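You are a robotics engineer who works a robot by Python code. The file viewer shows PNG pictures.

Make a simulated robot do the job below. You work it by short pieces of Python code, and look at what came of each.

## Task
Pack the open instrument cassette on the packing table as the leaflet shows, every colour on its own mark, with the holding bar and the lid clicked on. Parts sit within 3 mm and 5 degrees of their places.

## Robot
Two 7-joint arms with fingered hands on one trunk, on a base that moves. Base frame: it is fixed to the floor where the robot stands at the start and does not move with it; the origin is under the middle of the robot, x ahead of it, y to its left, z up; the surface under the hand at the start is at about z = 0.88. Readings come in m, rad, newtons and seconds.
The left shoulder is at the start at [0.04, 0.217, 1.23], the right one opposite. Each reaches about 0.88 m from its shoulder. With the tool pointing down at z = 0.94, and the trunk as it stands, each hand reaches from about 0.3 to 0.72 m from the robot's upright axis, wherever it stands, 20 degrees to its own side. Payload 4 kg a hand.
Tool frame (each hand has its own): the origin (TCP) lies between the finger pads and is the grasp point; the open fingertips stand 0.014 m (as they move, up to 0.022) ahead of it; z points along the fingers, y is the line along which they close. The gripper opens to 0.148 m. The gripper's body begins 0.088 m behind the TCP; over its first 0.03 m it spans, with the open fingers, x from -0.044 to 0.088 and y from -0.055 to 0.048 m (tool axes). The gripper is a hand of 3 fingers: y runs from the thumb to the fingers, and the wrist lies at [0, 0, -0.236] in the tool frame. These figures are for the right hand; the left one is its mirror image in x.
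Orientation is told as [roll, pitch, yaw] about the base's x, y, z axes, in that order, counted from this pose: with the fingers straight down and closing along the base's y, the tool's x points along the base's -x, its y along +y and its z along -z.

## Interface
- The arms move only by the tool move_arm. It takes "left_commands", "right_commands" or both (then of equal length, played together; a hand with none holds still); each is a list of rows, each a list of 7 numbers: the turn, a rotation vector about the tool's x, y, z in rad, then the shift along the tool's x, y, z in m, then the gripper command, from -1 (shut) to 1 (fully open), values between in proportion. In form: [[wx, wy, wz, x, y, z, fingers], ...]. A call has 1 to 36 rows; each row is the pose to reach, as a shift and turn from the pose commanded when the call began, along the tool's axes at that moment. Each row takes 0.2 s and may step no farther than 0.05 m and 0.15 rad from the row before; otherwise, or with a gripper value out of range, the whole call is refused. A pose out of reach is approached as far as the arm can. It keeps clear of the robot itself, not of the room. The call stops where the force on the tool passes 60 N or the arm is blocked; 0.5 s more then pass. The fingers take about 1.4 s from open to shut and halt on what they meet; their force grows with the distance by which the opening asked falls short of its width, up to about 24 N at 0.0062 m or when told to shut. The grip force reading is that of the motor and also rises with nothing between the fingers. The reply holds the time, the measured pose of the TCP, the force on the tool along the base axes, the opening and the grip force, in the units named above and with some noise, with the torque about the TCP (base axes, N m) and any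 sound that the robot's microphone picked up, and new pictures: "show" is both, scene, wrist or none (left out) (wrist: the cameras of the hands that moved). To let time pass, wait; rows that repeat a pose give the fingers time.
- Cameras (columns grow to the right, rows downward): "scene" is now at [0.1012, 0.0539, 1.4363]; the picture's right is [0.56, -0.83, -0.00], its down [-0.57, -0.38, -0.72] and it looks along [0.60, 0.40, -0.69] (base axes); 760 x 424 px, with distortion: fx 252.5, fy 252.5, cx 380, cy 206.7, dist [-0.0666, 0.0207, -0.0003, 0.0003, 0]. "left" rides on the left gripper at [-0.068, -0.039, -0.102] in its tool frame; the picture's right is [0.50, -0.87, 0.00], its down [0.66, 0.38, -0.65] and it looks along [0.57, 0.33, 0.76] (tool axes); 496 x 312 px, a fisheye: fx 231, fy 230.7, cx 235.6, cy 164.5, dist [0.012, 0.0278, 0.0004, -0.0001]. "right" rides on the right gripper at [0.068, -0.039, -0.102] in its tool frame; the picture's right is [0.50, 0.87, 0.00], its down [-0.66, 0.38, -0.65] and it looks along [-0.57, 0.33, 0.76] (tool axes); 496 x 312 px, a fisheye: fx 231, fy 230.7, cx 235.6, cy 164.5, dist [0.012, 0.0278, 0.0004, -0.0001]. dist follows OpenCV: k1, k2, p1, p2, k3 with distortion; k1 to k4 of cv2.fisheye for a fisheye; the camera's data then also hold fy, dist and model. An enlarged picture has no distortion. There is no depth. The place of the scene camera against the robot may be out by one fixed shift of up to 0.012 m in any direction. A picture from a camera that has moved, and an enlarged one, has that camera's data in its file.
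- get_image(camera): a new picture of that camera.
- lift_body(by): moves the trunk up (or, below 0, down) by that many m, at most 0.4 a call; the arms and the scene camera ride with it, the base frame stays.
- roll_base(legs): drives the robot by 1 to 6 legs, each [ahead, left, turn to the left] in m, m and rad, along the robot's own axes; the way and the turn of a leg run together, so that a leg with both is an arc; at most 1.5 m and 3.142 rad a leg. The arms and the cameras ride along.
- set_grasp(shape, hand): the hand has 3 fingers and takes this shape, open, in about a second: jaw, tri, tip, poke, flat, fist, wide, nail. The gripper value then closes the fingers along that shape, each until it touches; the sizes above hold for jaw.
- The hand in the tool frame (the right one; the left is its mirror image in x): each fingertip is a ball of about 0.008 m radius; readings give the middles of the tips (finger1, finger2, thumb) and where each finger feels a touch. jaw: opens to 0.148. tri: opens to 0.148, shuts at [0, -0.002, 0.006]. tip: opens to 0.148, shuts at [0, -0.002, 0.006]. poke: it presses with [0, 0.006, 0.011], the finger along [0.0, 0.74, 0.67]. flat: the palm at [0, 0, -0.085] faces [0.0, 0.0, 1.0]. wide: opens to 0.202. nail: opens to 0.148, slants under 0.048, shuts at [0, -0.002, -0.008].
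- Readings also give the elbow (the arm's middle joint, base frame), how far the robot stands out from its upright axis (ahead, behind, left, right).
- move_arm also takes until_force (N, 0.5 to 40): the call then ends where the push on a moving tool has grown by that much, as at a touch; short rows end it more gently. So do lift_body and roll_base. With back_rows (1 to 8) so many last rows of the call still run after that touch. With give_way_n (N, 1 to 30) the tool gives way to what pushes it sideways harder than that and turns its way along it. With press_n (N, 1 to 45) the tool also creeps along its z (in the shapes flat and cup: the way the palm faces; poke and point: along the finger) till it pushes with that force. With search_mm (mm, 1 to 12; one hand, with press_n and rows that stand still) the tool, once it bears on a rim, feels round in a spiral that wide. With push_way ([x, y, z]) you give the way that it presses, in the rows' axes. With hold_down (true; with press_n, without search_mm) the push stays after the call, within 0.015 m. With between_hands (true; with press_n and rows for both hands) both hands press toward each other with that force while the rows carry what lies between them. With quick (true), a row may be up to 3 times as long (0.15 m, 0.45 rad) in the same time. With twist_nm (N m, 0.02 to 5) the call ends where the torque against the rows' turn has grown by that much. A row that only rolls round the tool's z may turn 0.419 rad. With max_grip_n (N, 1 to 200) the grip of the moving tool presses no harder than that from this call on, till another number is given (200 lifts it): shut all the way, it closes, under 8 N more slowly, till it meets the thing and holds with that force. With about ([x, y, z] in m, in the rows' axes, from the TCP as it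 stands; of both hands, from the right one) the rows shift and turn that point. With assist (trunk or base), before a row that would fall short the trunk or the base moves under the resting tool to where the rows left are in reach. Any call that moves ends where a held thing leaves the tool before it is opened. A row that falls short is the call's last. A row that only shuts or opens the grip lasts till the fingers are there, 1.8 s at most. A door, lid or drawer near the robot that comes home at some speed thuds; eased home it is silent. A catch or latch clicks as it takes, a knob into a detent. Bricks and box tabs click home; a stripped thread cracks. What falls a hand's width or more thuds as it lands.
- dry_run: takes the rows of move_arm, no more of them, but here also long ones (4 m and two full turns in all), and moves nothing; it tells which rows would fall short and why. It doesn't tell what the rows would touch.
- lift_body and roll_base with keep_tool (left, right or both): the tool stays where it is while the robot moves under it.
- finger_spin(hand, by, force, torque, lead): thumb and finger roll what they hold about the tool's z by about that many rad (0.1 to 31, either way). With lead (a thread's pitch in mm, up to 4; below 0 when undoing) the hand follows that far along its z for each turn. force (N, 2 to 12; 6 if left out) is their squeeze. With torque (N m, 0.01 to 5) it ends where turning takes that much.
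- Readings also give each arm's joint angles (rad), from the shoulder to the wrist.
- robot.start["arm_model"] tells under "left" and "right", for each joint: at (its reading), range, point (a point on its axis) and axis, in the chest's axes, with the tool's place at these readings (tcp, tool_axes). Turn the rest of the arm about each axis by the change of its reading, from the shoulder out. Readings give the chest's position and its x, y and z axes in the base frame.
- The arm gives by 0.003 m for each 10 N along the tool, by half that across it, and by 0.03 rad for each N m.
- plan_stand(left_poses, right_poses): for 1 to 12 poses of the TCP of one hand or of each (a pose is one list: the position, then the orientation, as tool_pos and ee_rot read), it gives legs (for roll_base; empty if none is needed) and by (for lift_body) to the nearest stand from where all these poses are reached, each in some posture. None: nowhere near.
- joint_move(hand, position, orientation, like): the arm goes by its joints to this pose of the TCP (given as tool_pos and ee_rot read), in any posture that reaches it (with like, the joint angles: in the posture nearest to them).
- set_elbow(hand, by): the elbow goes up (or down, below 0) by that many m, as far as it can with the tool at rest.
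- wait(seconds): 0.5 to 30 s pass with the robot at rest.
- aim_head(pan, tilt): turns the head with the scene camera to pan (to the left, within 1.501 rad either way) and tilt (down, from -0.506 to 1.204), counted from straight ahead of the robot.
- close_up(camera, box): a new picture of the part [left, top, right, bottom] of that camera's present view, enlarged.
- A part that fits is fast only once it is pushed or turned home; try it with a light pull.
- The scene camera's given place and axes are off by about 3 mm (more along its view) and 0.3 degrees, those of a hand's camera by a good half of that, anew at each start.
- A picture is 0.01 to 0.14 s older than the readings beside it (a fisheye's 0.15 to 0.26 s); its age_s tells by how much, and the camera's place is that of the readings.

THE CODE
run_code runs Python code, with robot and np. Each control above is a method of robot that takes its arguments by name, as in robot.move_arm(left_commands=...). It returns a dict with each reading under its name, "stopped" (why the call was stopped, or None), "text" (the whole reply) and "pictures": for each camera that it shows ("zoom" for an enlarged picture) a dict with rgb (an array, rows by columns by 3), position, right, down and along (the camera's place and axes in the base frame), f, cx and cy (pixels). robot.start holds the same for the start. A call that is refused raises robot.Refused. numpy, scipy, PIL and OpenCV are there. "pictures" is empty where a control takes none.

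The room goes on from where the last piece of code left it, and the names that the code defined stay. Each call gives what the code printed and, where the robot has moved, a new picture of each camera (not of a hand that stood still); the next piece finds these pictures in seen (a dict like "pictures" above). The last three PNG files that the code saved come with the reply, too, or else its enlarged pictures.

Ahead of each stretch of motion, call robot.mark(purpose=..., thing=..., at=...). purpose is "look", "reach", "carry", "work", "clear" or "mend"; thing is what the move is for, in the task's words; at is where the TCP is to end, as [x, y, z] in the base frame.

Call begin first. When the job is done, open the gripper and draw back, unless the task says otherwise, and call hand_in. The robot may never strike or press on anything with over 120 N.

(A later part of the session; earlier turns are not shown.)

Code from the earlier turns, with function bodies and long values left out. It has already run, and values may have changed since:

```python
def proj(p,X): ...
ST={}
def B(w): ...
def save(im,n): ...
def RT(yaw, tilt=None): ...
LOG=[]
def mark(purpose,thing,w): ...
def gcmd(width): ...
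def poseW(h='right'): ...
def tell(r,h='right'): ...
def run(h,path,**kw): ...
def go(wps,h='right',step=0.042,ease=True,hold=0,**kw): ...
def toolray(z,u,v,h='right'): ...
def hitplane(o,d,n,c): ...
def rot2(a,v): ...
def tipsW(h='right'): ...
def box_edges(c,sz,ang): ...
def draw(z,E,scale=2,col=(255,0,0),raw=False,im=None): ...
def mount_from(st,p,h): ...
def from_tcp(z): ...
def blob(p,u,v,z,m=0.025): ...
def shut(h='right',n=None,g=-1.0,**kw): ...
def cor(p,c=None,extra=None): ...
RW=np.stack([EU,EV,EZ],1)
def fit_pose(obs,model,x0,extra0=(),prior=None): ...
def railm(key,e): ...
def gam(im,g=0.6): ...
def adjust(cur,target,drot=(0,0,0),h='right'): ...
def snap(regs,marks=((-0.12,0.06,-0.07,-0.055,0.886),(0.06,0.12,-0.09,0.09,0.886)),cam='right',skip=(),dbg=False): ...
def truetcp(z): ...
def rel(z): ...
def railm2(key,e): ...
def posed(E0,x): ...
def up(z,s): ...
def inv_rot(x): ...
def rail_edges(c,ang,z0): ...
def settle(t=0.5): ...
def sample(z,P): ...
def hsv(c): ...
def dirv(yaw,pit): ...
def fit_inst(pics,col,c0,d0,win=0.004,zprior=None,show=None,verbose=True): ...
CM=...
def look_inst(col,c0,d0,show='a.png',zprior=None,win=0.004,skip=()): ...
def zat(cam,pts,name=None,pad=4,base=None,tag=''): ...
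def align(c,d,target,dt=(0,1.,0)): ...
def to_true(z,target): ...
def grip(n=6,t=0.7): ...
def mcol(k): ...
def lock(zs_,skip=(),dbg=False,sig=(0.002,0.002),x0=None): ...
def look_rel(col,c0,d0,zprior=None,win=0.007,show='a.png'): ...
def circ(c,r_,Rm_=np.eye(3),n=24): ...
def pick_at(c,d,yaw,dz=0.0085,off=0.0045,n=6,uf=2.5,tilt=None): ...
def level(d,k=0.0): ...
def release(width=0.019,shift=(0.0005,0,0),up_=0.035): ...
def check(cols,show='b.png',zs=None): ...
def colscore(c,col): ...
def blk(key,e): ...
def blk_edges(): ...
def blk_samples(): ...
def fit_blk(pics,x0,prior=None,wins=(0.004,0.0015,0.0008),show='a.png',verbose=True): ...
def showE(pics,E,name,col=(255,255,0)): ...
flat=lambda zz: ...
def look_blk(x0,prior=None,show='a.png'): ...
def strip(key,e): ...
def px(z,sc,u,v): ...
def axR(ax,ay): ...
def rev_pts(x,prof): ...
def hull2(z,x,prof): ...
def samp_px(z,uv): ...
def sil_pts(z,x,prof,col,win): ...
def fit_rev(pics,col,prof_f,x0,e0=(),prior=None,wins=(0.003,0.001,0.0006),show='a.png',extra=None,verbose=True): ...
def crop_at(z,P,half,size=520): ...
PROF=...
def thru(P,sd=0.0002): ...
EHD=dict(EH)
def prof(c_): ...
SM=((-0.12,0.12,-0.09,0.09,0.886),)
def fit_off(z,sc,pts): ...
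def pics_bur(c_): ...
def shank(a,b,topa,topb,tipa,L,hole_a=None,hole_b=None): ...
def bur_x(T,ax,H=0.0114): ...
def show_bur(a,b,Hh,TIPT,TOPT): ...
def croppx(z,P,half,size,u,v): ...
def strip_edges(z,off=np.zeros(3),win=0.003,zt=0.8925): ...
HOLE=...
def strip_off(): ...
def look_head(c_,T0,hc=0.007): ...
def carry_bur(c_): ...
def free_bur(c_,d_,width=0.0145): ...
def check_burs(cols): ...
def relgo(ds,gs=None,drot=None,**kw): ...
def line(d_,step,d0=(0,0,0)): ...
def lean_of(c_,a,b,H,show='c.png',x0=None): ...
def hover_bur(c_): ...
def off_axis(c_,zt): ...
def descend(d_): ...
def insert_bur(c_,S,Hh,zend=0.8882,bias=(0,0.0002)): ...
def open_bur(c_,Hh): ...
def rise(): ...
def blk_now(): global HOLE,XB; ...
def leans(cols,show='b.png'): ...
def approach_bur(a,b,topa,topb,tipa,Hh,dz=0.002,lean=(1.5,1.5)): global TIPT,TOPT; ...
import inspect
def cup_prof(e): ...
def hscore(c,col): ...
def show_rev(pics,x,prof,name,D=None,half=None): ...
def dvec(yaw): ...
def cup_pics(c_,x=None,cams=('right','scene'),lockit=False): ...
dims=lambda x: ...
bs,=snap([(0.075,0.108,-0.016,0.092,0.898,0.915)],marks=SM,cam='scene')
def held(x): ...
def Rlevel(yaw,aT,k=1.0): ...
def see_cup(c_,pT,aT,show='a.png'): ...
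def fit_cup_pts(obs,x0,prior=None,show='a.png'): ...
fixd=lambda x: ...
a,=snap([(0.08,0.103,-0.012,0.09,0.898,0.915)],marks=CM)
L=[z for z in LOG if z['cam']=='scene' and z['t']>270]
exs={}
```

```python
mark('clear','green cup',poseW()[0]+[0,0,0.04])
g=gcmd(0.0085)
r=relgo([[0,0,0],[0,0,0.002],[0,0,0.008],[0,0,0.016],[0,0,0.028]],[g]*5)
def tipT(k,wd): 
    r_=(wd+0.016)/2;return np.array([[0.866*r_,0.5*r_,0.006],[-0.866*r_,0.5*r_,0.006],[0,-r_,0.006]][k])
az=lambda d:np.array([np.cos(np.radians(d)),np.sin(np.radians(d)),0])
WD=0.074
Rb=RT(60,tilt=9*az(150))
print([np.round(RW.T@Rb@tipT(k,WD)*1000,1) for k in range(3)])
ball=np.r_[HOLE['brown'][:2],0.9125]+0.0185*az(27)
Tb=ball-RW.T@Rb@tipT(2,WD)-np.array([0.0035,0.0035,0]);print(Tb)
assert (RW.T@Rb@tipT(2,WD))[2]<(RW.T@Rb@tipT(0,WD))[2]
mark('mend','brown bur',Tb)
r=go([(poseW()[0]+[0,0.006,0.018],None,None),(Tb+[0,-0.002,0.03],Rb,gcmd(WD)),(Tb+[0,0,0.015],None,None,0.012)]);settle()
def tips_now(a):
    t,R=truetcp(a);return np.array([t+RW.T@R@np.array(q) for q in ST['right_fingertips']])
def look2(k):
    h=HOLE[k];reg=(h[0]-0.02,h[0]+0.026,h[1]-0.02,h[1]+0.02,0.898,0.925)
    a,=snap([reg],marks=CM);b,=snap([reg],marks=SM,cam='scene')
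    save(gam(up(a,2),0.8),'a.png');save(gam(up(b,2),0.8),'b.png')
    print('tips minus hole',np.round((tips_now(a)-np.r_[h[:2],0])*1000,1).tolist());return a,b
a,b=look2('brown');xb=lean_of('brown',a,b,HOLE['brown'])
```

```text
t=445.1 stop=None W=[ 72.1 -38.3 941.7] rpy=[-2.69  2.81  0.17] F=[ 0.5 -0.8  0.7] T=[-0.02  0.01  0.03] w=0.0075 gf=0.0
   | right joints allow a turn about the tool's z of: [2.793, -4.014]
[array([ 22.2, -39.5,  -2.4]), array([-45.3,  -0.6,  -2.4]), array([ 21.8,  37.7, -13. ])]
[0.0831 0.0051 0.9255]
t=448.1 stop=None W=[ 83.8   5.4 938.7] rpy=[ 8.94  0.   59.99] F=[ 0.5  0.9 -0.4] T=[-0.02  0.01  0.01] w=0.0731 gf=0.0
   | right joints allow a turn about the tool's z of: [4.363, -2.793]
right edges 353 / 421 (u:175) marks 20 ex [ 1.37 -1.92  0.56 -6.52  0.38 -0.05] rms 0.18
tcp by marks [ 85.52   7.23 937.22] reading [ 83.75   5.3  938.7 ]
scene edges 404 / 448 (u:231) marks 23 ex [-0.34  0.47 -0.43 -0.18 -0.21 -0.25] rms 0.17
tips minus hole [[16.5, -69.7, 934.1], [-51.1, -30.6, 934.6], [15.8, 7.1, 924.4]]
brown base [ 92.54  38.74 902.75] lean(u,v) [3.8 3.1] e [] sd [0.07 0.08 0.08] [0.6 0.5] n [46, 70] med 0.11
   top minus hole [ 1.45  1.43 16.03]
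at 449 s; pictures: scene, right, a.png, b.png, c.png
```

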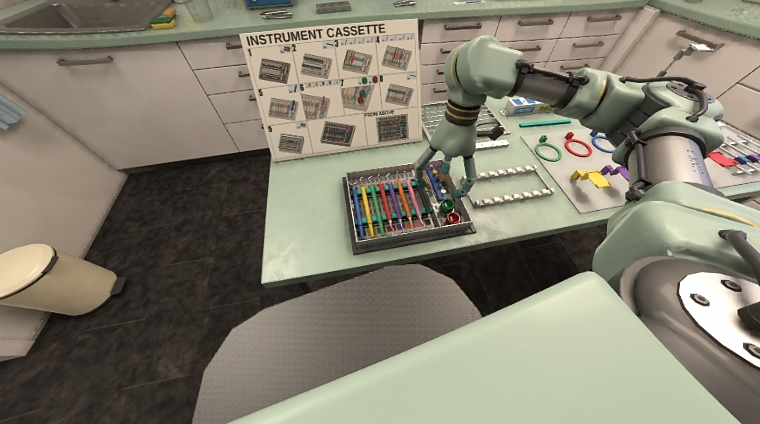

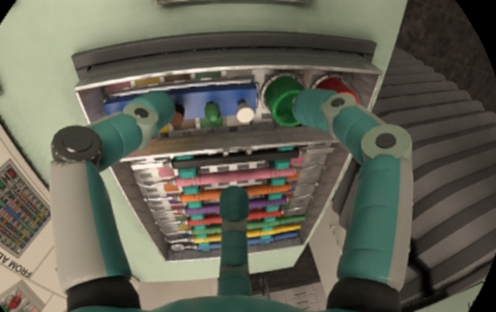

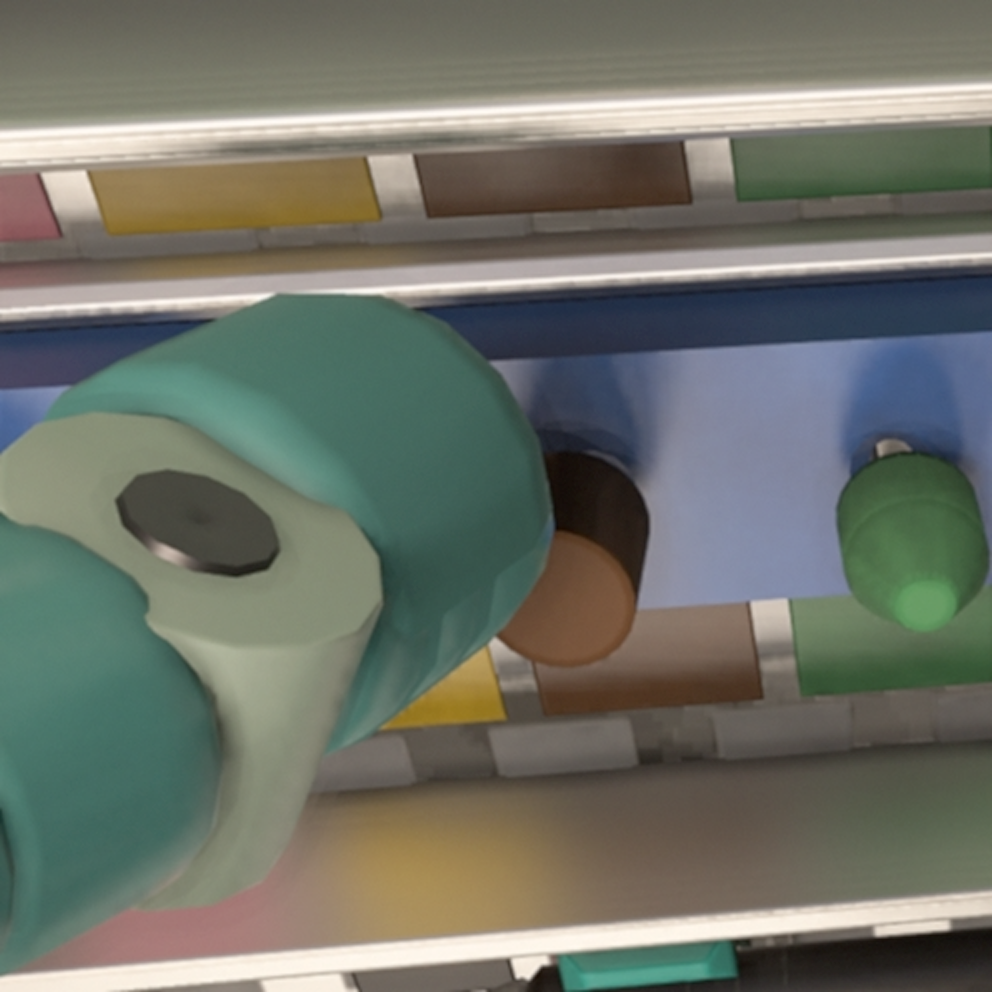

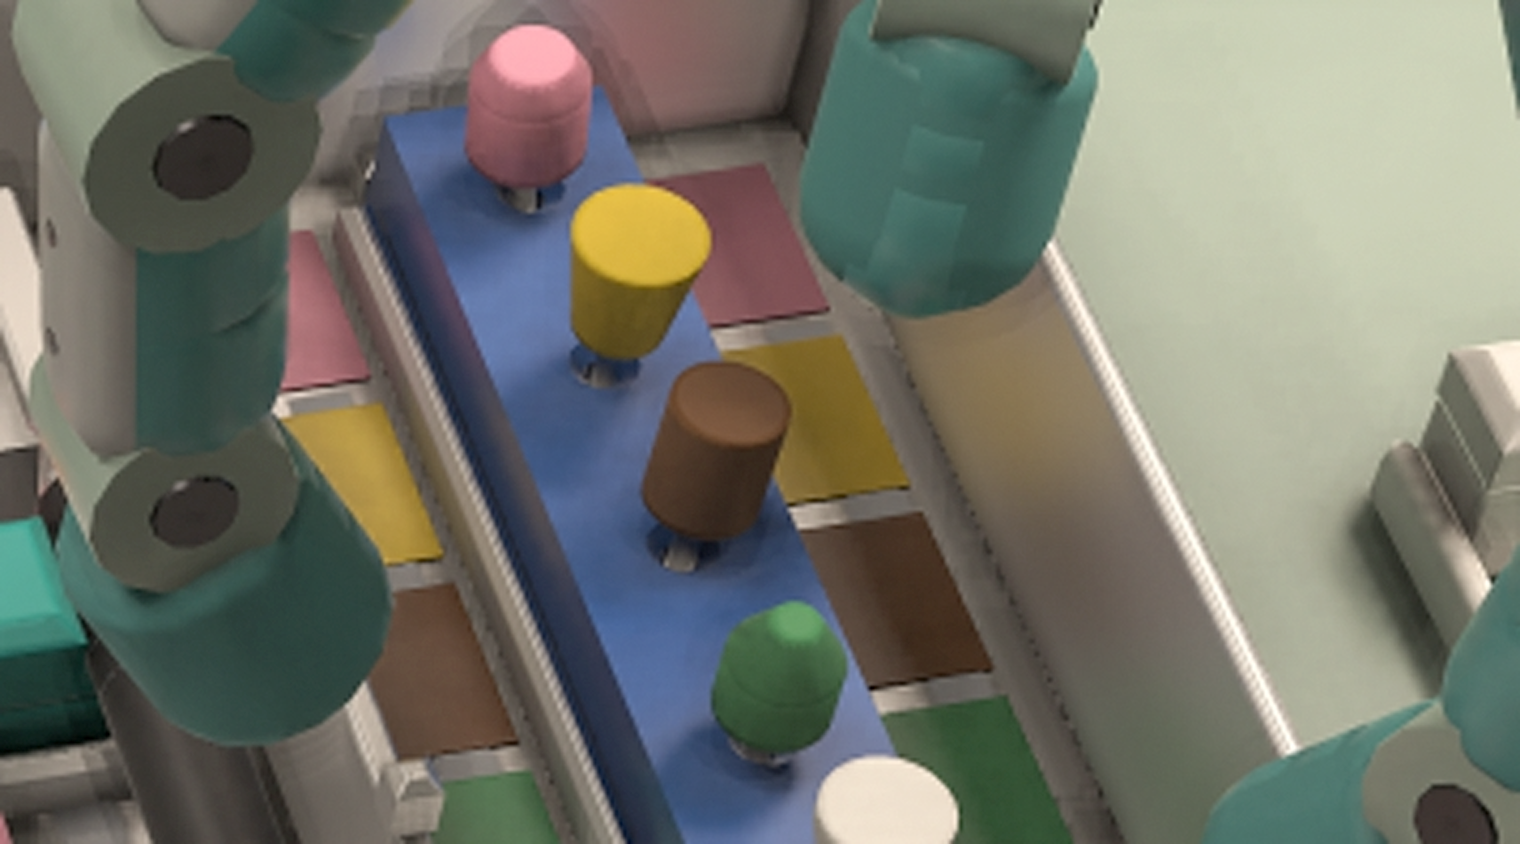

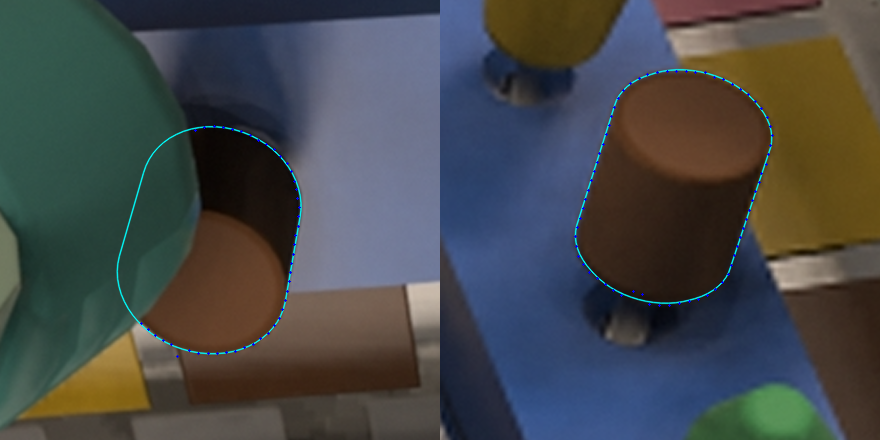

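```python
d0=np.array([-0.0002,0.0012,0])
r=relgo([d0+[0,0,-0.003],d0+[0,0,-0.007],d0+[0,0,-0.0108],d0+[-0.0008,-0.0004,-0.0116],d0+[-0.0017,-0.0008,-0.0116],d0+[-0.0025,-0.0012,-0.0116]],until_force=2.5);settle()
a,b=look2('brown');xb=lean_of('brown',a,b,HOLE['brown']);print(ST['right_mean force'])
```

```text
t=450.1 stop=None W=[ 82.    4.8 925.6] rpy=[ 8.82 -0.   59.88] F=[ 0.7 -0.4  0.1] T=[ 0.02  0.01 -0.02] w=0.0731 gf=0.0
   | right joints allow a turn about the tool's z of: [4.363, -2.793]
right edges 312 / 384 (u:154) marks 20 ex [-0.14 -1.88 -0.66 -4.62  0.31 -0.19] rms 0.19
tcp by marks [ 84.08   8.28 924.82] reading [ 82.06   4.82 925.1 ]
scene edges 389 / 446 (u:211) marks 23 ex [-0.52  0.44 -0.41 -0.23  0.1  -0.3 ] rms 0.16
tips minus hole [[15.0, -68.7, 921.8], [-52.5, -29.5, 922.1], [14.4, 8.2, 912.0]]
brown base [ 92.57  38.68 902.77] lean(u,v) [3.5 2.5] e [] sd [0.07 0.08 0.08] [0.6 0.6] n [49, 70] med 0.17
   top minus hole [ 1.42  1.27 16.06]
[-0.33, -0.06, 0.13]
at 451 s; pictures: scene, right, a.png, b.png, c.png
```

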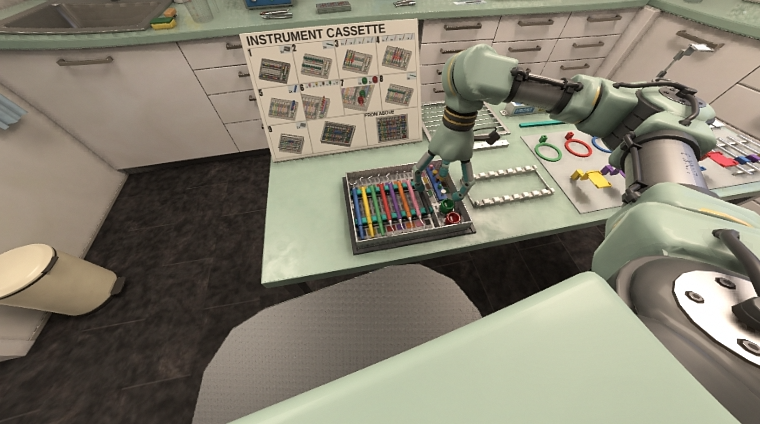

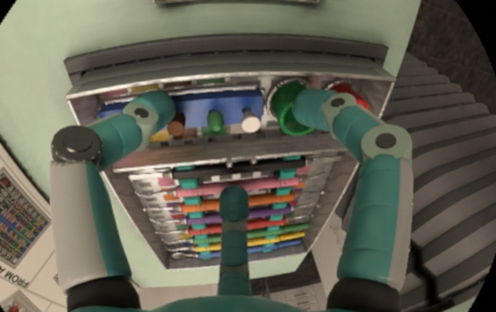

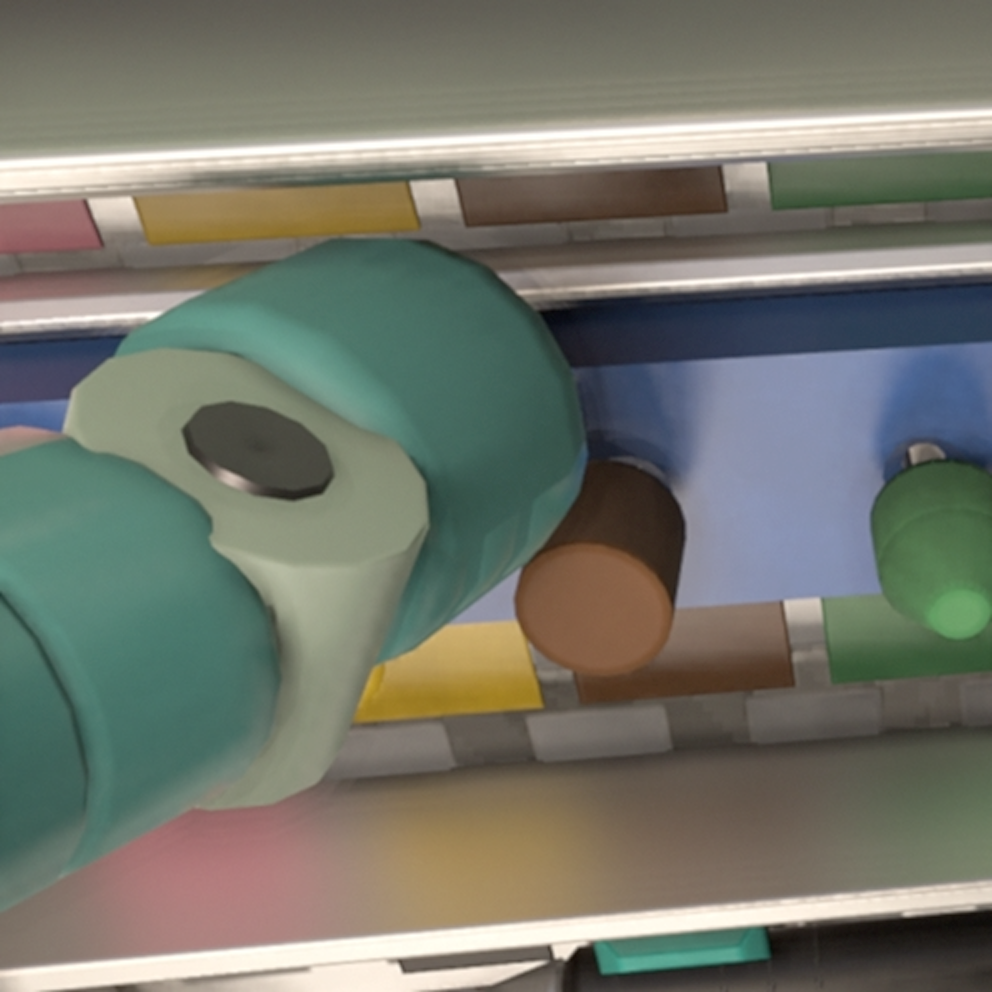

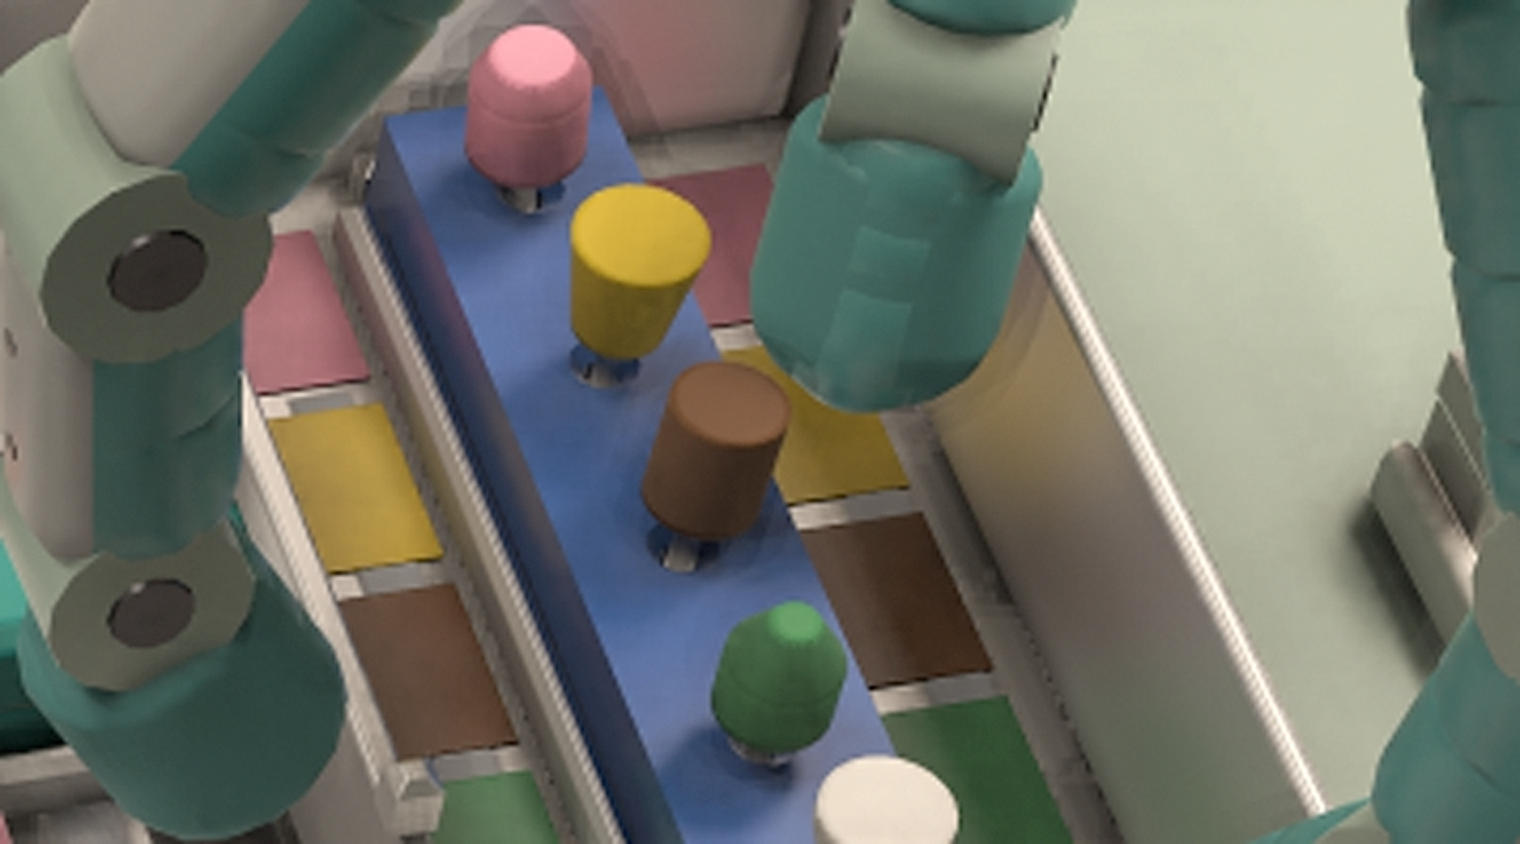

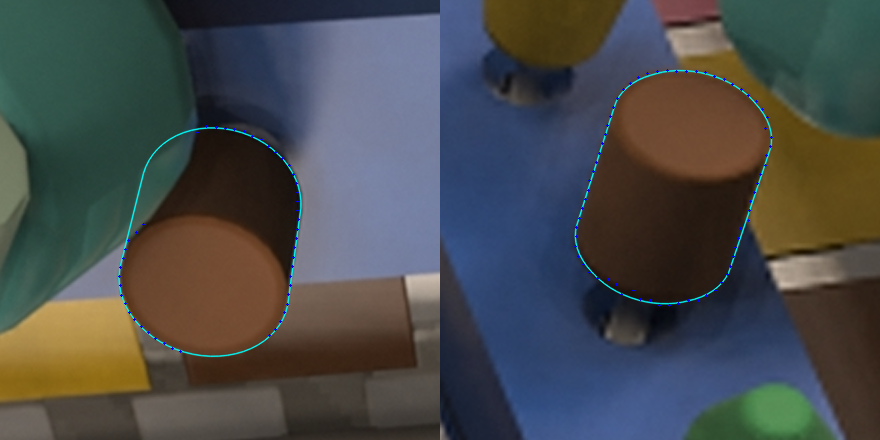

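```python
d_=np.array([-0.0024,-0.0018,-0.0004])
r=relgo([d_*0.35,d_*0.7,d_],until_force=2.5);settle()
a,b=look2('brown');xb=lean_of('brown',a,b,HOLE['brown']);print(ST['right_mean force'])
```

```text
t=451.5 stop=None W=[ 80.    2.8 925.4] rpy=[ 8.82  0.   59.99] F=[-0.  -0.9  0.2] T=[ 0.01 -0.   -0.01] w=0.0731 gf=0.2
   | right joints allow a turn about the tool's z of: [4.363, -2.793]
right edges 288 / 397 (u:135) marks 20 ex [ 0.08 -1.82  0.47 -3.9   0.11  0.57] rms 0.15
tcp by marks [ 81.23   6.07 924.61] reading [ 79.89   2.92 925.4 ]
scene edges 391 / 448 (u:213) marks 23 ex [-0.54  0.58 -0.38 -0.04  0.07 -0.45] rms 0.16
tips minus hole [[12.2, -70.8, 921.5], [-55.4, -31.7, 921.9], [11.6, 6.0, 911.9]]
brown base [ 91.82  38.7  902.77] lean(u,v) [-0.2  2.8] e [] sd [0.07 0.08 0.1 ] [0.6 0.6] n [35, 62] med 0.16
   top minus hole [-0.07  1.35 16.08]
[-0.51, 0.15, -0.29]
at 452 s; pictures: scene, a.png, b.png, c.png
```

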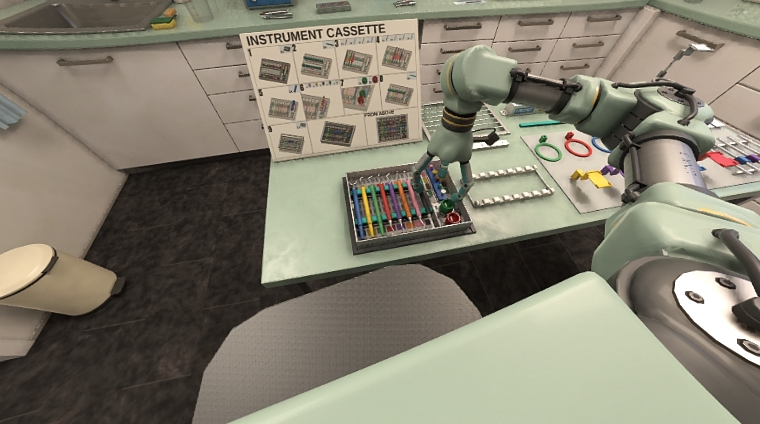

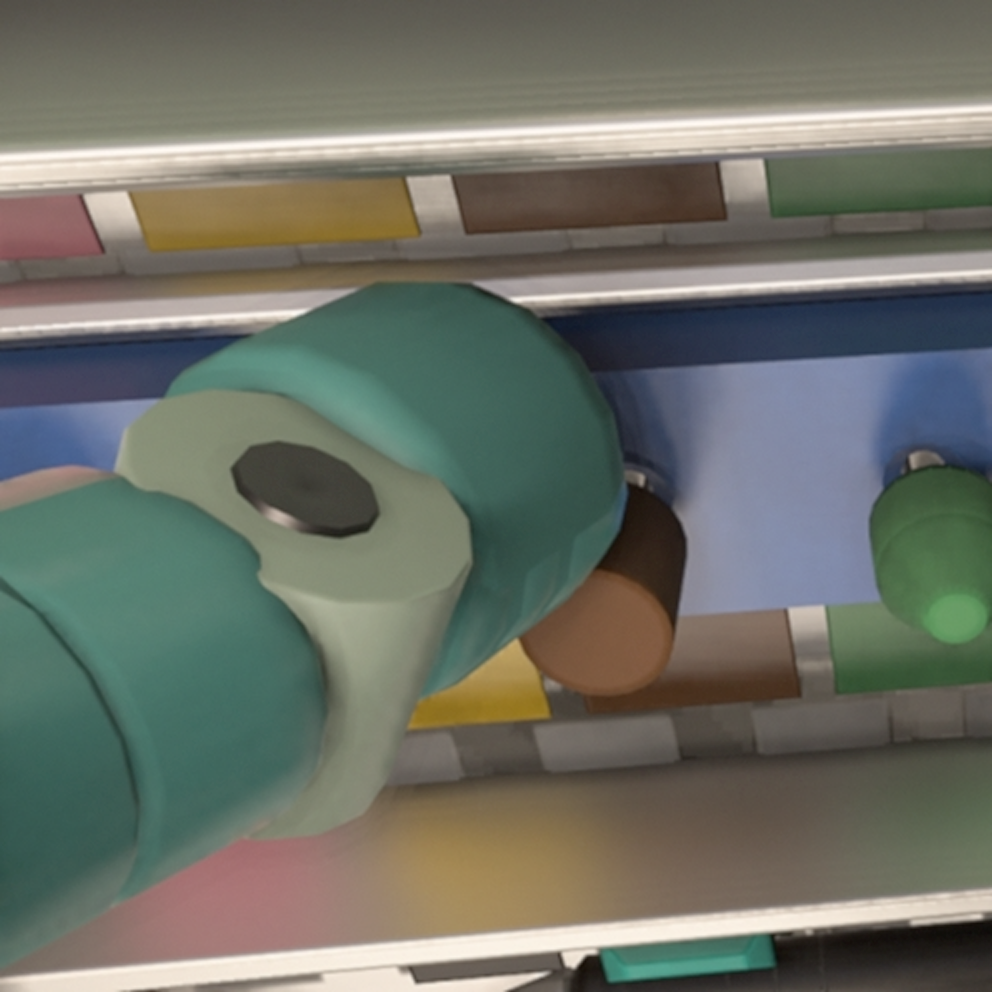

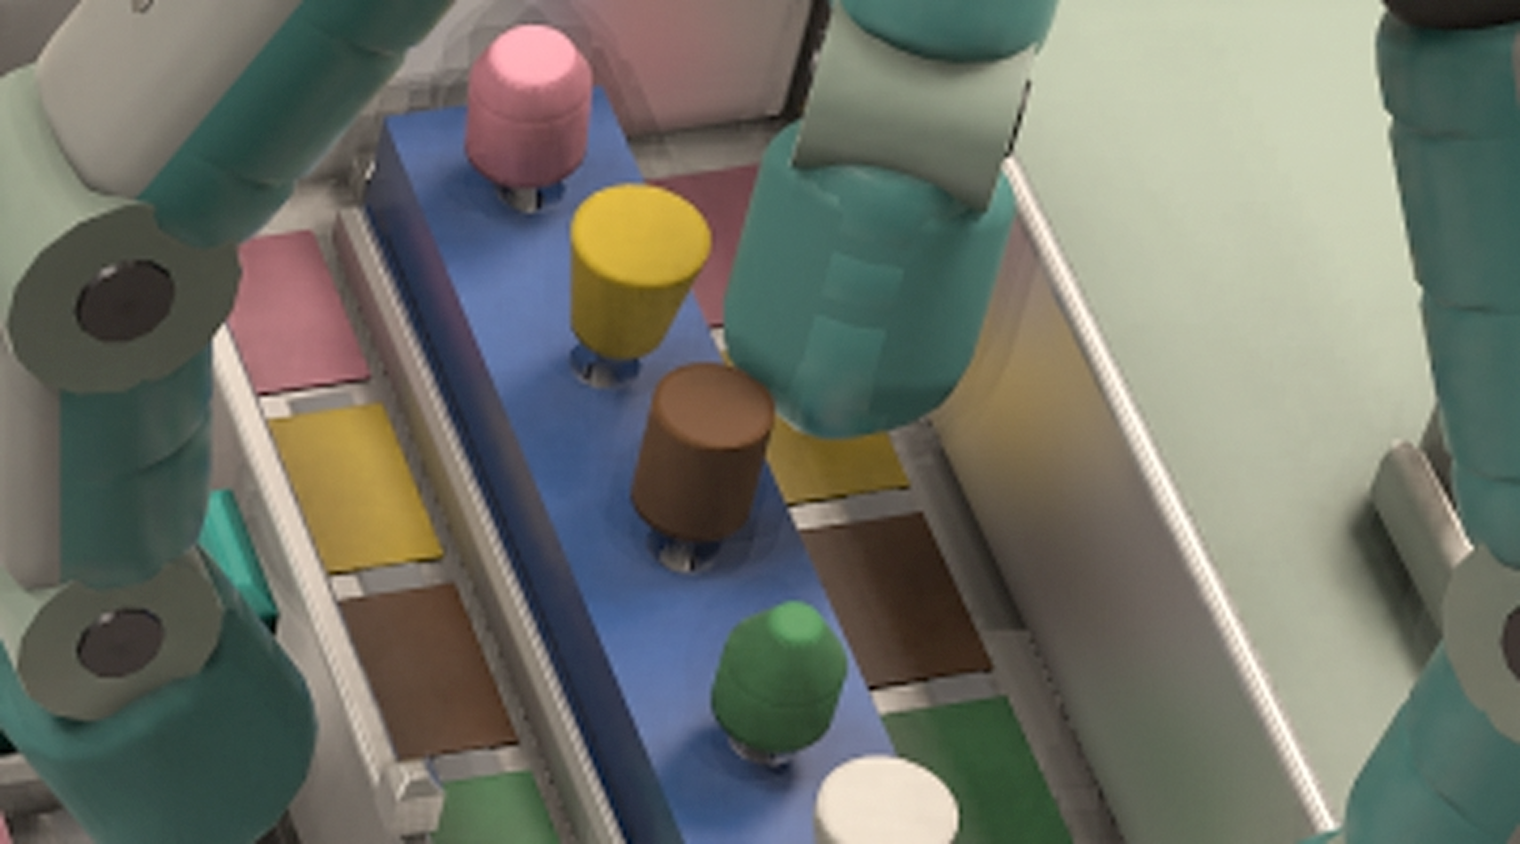

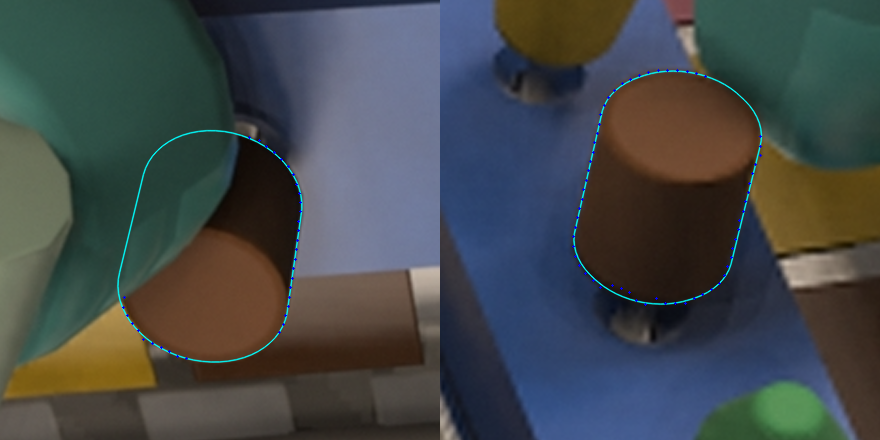

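```python
WD=0.08;Rp=RT(60)
ball=np.r_[HOLE['pink'][:2],0.911]+np.array([-0.019,-0.0005,0])
Tp=ball-RW.T@Rp@tipT(1,WD)-np.array([0.002,0.003,-0.0008]);print(Tp)
mark('mend','pink bur',Tp)
r=relgo([[0.001,0.0004,0],[0.0025,0.001,0.001],[0.003,0.001,0.006],[0.003,0.001,0.014]])
r=go([(poseW()[0]+[0.004,0.008,0.01],None,None),(Tp+[0,-0.004,0.032],Rp,gcmd(WD)),(Tp+[0,0,0.021],None,None,0.012)]);settle()
def look2(k,du=(-0.02,0.026)):
    h=HOLE[k];reg=(h[0]+du[0],h[0]+du[1],h[1]-0.02,h[1]+0.02,0.898,0.925)
    a,=snap([reg],marks=CM);b,=snap([reg],marks=SM,cam='scene')
    save(gam(up(a,2),0.8),'a.png');save(gam(up(b,2),0.8),'b.png')
    print('tips minus hole',np.round((tips_now(a)-np.r_[h[:2],0])*1000,1).tolist());return a,b
_=leans(['pink','yellow','brown','green','white'],show='c.png')
a,b=look2('pink',(-0.03,0.015));xb=lean_of('pink',a,b,HOLE['pink'],show=None)
```

```text
[0.119  0.0764 0.9178]
t=453.3 stop=None W=[ 81.8   3.7 939.7] rpy=[ 8.82  0.   59.99] F=[-0.   0.2  0.2] T=[ 0.01 -0.   -0.03] w=0.0731 gf=0.1
   | right joints allow a turn about the tool's z of: [4.363, -2.793]
t=454.8 stop=None W=[118.7  76.4 938.9] rpy=[ 0.23  0.06 59.76] F=[-0.1 -0.5  0.8] T=[0. 0. 0.] w=0.0792 gf=0.0
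   | right joints allow a turn about the tool's z of: [4.189, -2.443]
right edges 162 / 219 (u:83) marks 17 ex [ 1.24 -1.43  0.53 -6.33 -2.96  1.33] rms 0.17
tcp by marks [121.8   79.07 937.8 ] reading [119.05  76.34 938.7 ]
scene edges 410 / 492 (u:229) marks 23 ex [-0.19  0.17 -0.52 -0.76 -0.47 -0.42] rms 0.17
block [ 91.75  37.88 885.84] [-0.01  0.   -0.11] sd [0.04 0.06 0.06] [0.03 0.03 0.08] n [106, 152] med 0.20
right edges 160 / 214 (u:82) marks 17 ex [ 1.22 -1.42  0.55 -6.28 -2.84  1.43] rms 0.16
tcp by marks [121.78  79.08 937.79] reading [119.05  76.34 938.7 ]
scene edges 411 / 487 (u:227) marks 23 ex [-0.17  0.08 -0.53 -0.91 -0.51 -0.44] rms 0.18
pink base [ 90.77  80.07 902.58] lean(u,v) [-5.3  2. ] e [] sd [0.08 0.06 0.08] [0.7 0.7] n [53, 65] med 0.47
   top minus hole [-2.11  0.59 16.09]
yellow base [ 91.94  58.52 902.97] lean(u,v) [-0.1 -0.4] e [] sd [0.08 0.07 0.07] [0.6 0.7] n [63, 70] med 0.43
   top minus hole [ 0.12 -0.44 16.53]
brown base [ 91.72  38.52 902.6 ] lean(u,v) [1.  3.8] e [] sd [0.1  0.08 0.08] [0.6 0.9] n [65, 70] med 0.69
   top minus hole [ 0.16  1.4  16.13]
green base [ 91.05  16.15 902.52] lean(u,v) [-0.2 -1.8] e [] sd [0.11 0.1  0.07] [1. 1.] n [65, 70] med 0.45
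   top minus hole [-0.7  -1.1  16.07]
right edges 164 / 218 (u:81) marks 16 ex [ 1.27 -1.38  0.48 -6.06 -3.04  1.55] rms 0.17
tcp by marks [121.82  79.05 937.86] reading [119.05  76.34 938.7 ]
scene edges 414 / 493 (u:229) marks 23 ex [-0.17  0.25 -0.54 -0.62 -0.51 -0.38] rms 0.17
tips minus hole [[53.0, -42.2, 932.0], [-17.3, -0.5, 932.6], [54.2, 41.0, 931.2]]
pink base [ 90.74  80.03 902.59] lean(u,v) [-5.2  1.7] e [] sd [0.08 0.06 0.08] [0.7 0.8] n [53, 64] med 0.35
   top minus hole [-2.12  0.47 16.1 ]
at 455 s; pictures: scene, right, c.png, a.png, b.png
```

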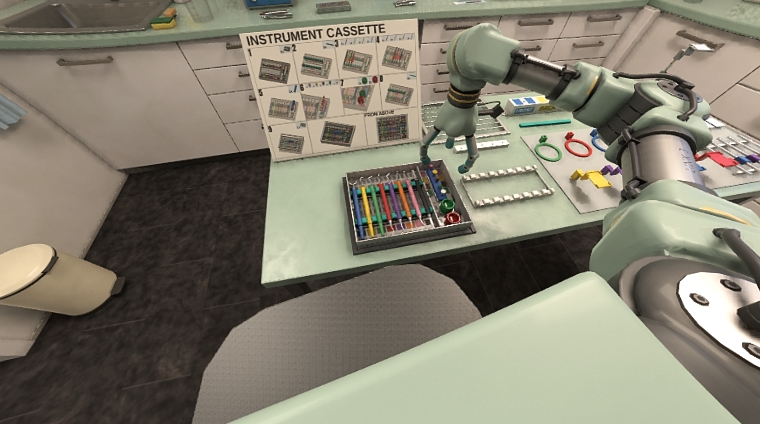

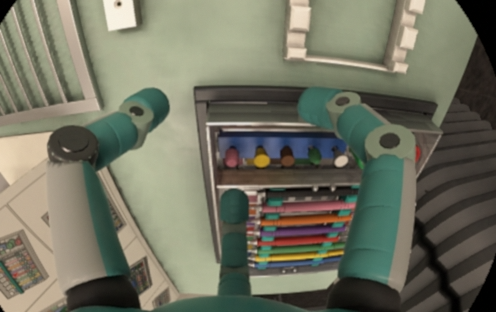

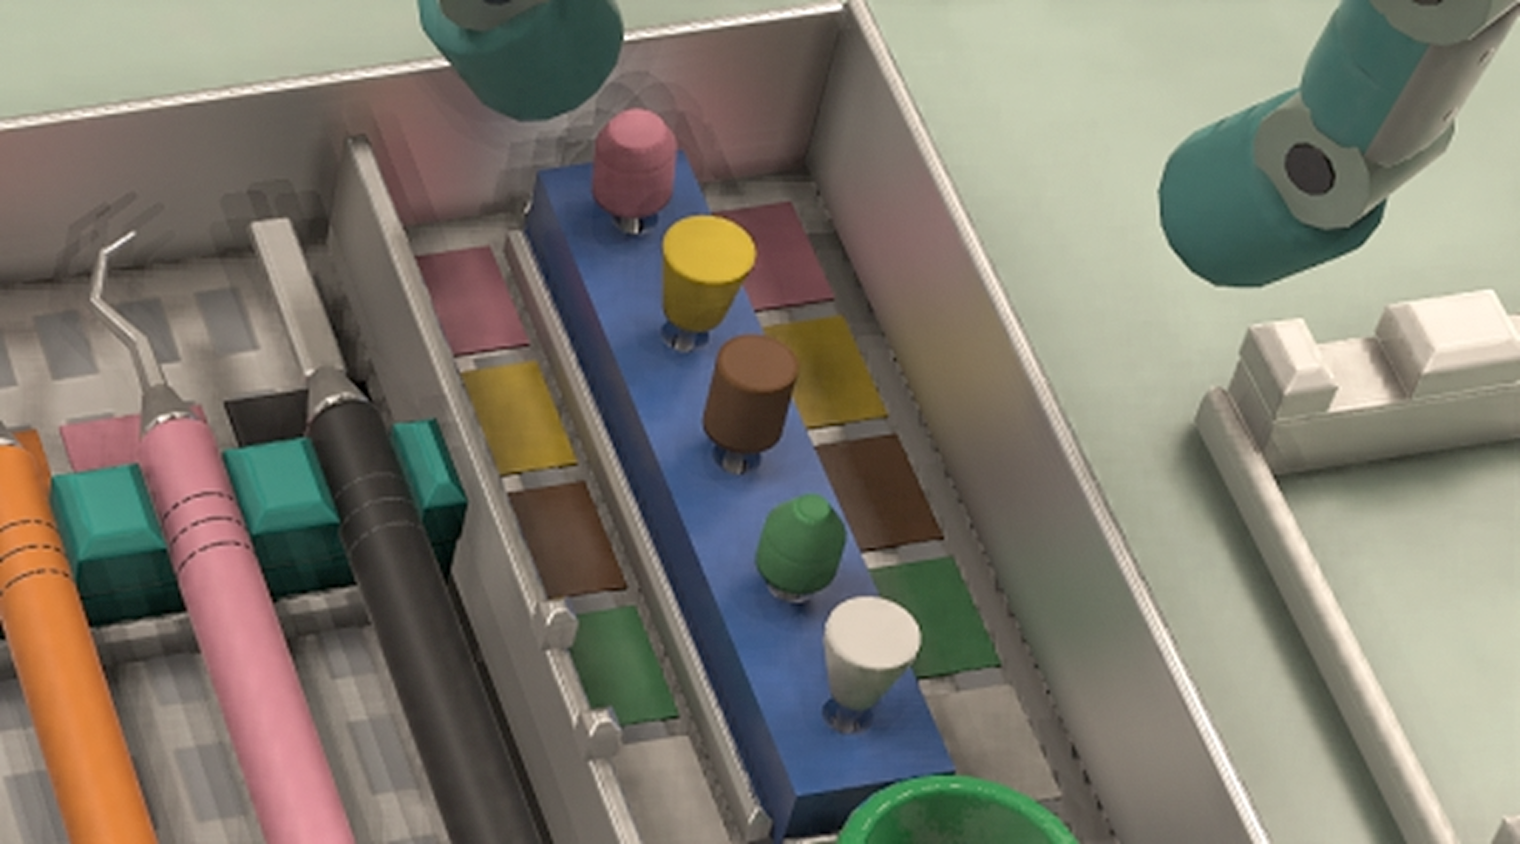

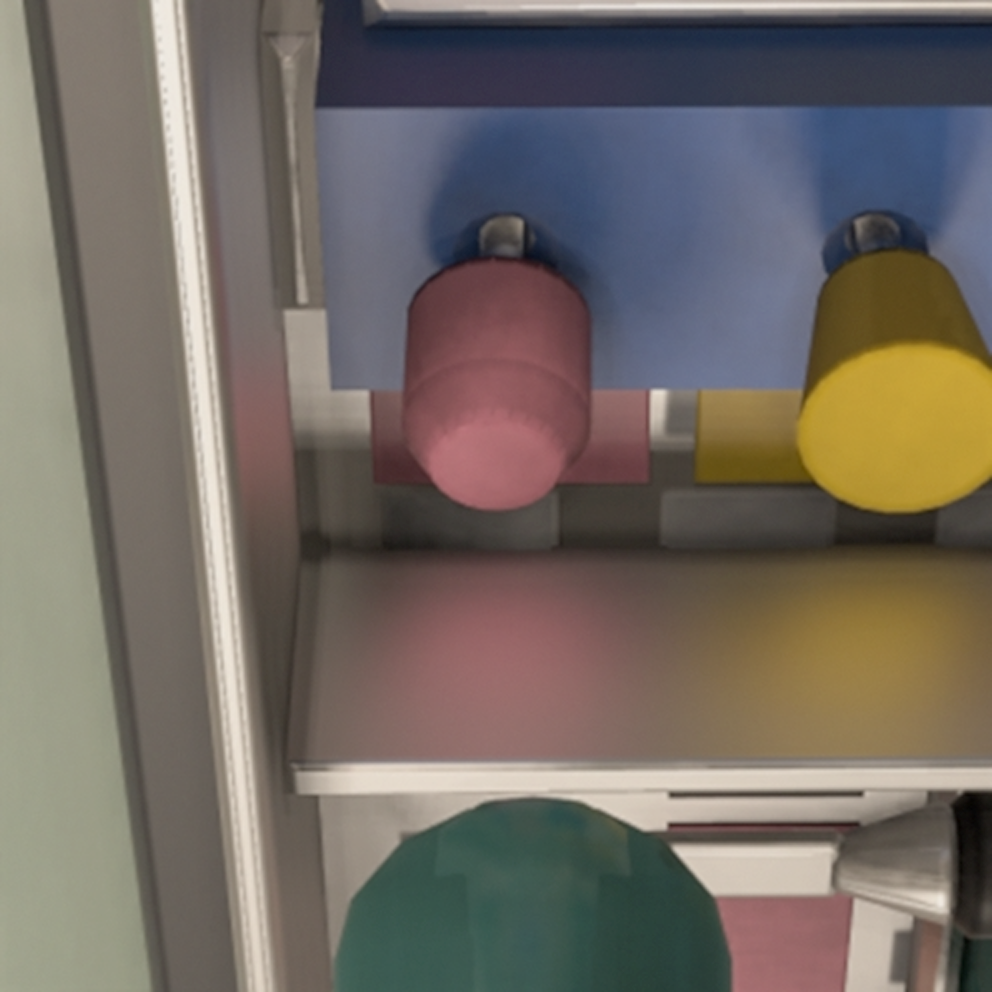

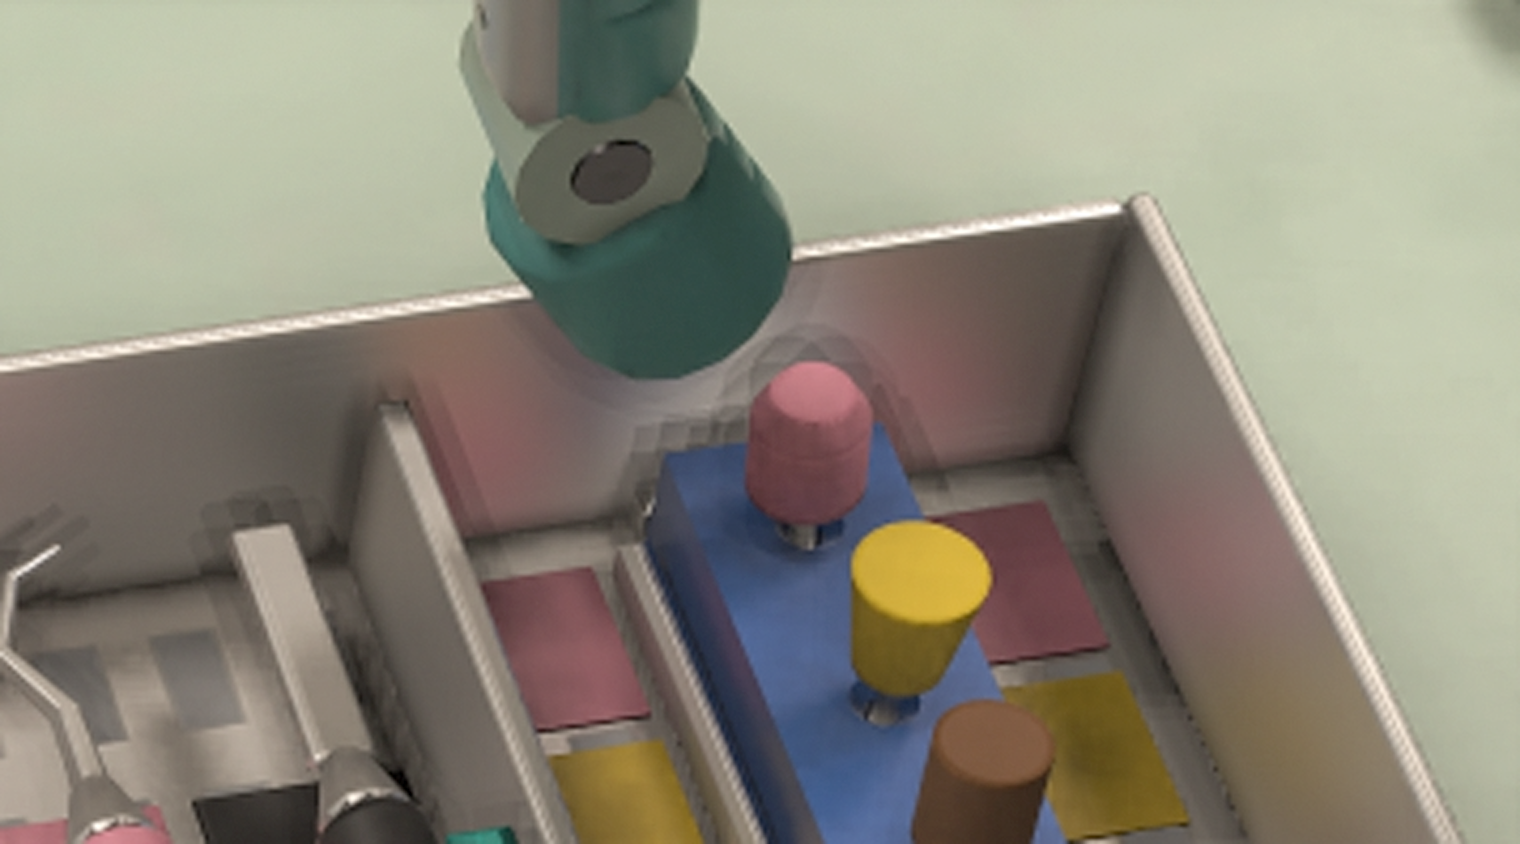

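```python
d0=np.array([-0.0003,0.0004,0])
r=relgo([d0+[0,0,-0.004],d0+[0,0,-0.009],d0+[0,0,-0.014],d0+[0,0,-0.019],d0+[0.0006,0,-0.0215],d0+[0.0018,0,-0.0215],d0+[0.003,0,-0.0215]],until_force=2.5);settle()
a,b=look2('pink',(-0.03,0.015));xb=lean_of('pink',a,b,HOLE['pink']);print(ST['right_mean force'])
```

```text
t=457.1 stop=None W=[121.5  76.4 918.7] rpy=[ 0.23  0.06 59.76] F=[ 0.8  0.5 -0.7] T=[ 0.    0.01 -0.04] w=0.0792 gf=0.0
   | right joints allow a turn about the tool's z of: [4.189, -2.443]
right edges 120 / 168 (u:46) marks 12 ex [ 0.27 -0.36 -6.96 12.74  0.07  0.26] rms 0.16
tcp by marks [128.98  79.76 922.18] reading [121.55  76.39 918.6 ]
scene edges 412 / 485 (u:225) marks 23 ex [-0.28  0.   -0.52 -1.05 -0.32 -0.57] rms 0.17
tips minus hole [[60.3, -41.4, 916.8], [-10.1, 0.2, 916.0], [61.3, 41.8, 916.0]]
pink base [ 91.02  80.84 902.68] lean(u,v) [-5.6  2.8] e [] sd [0.12 0.1  0.11] [1.4 1.2] n [45, 42] med 1.06
   top minus hole [-1.92  1.52 16.17]
[-0.1, -0.34, -0.2]
at 458 s; pictures: scene, right, a.png, b.png, c.png
```

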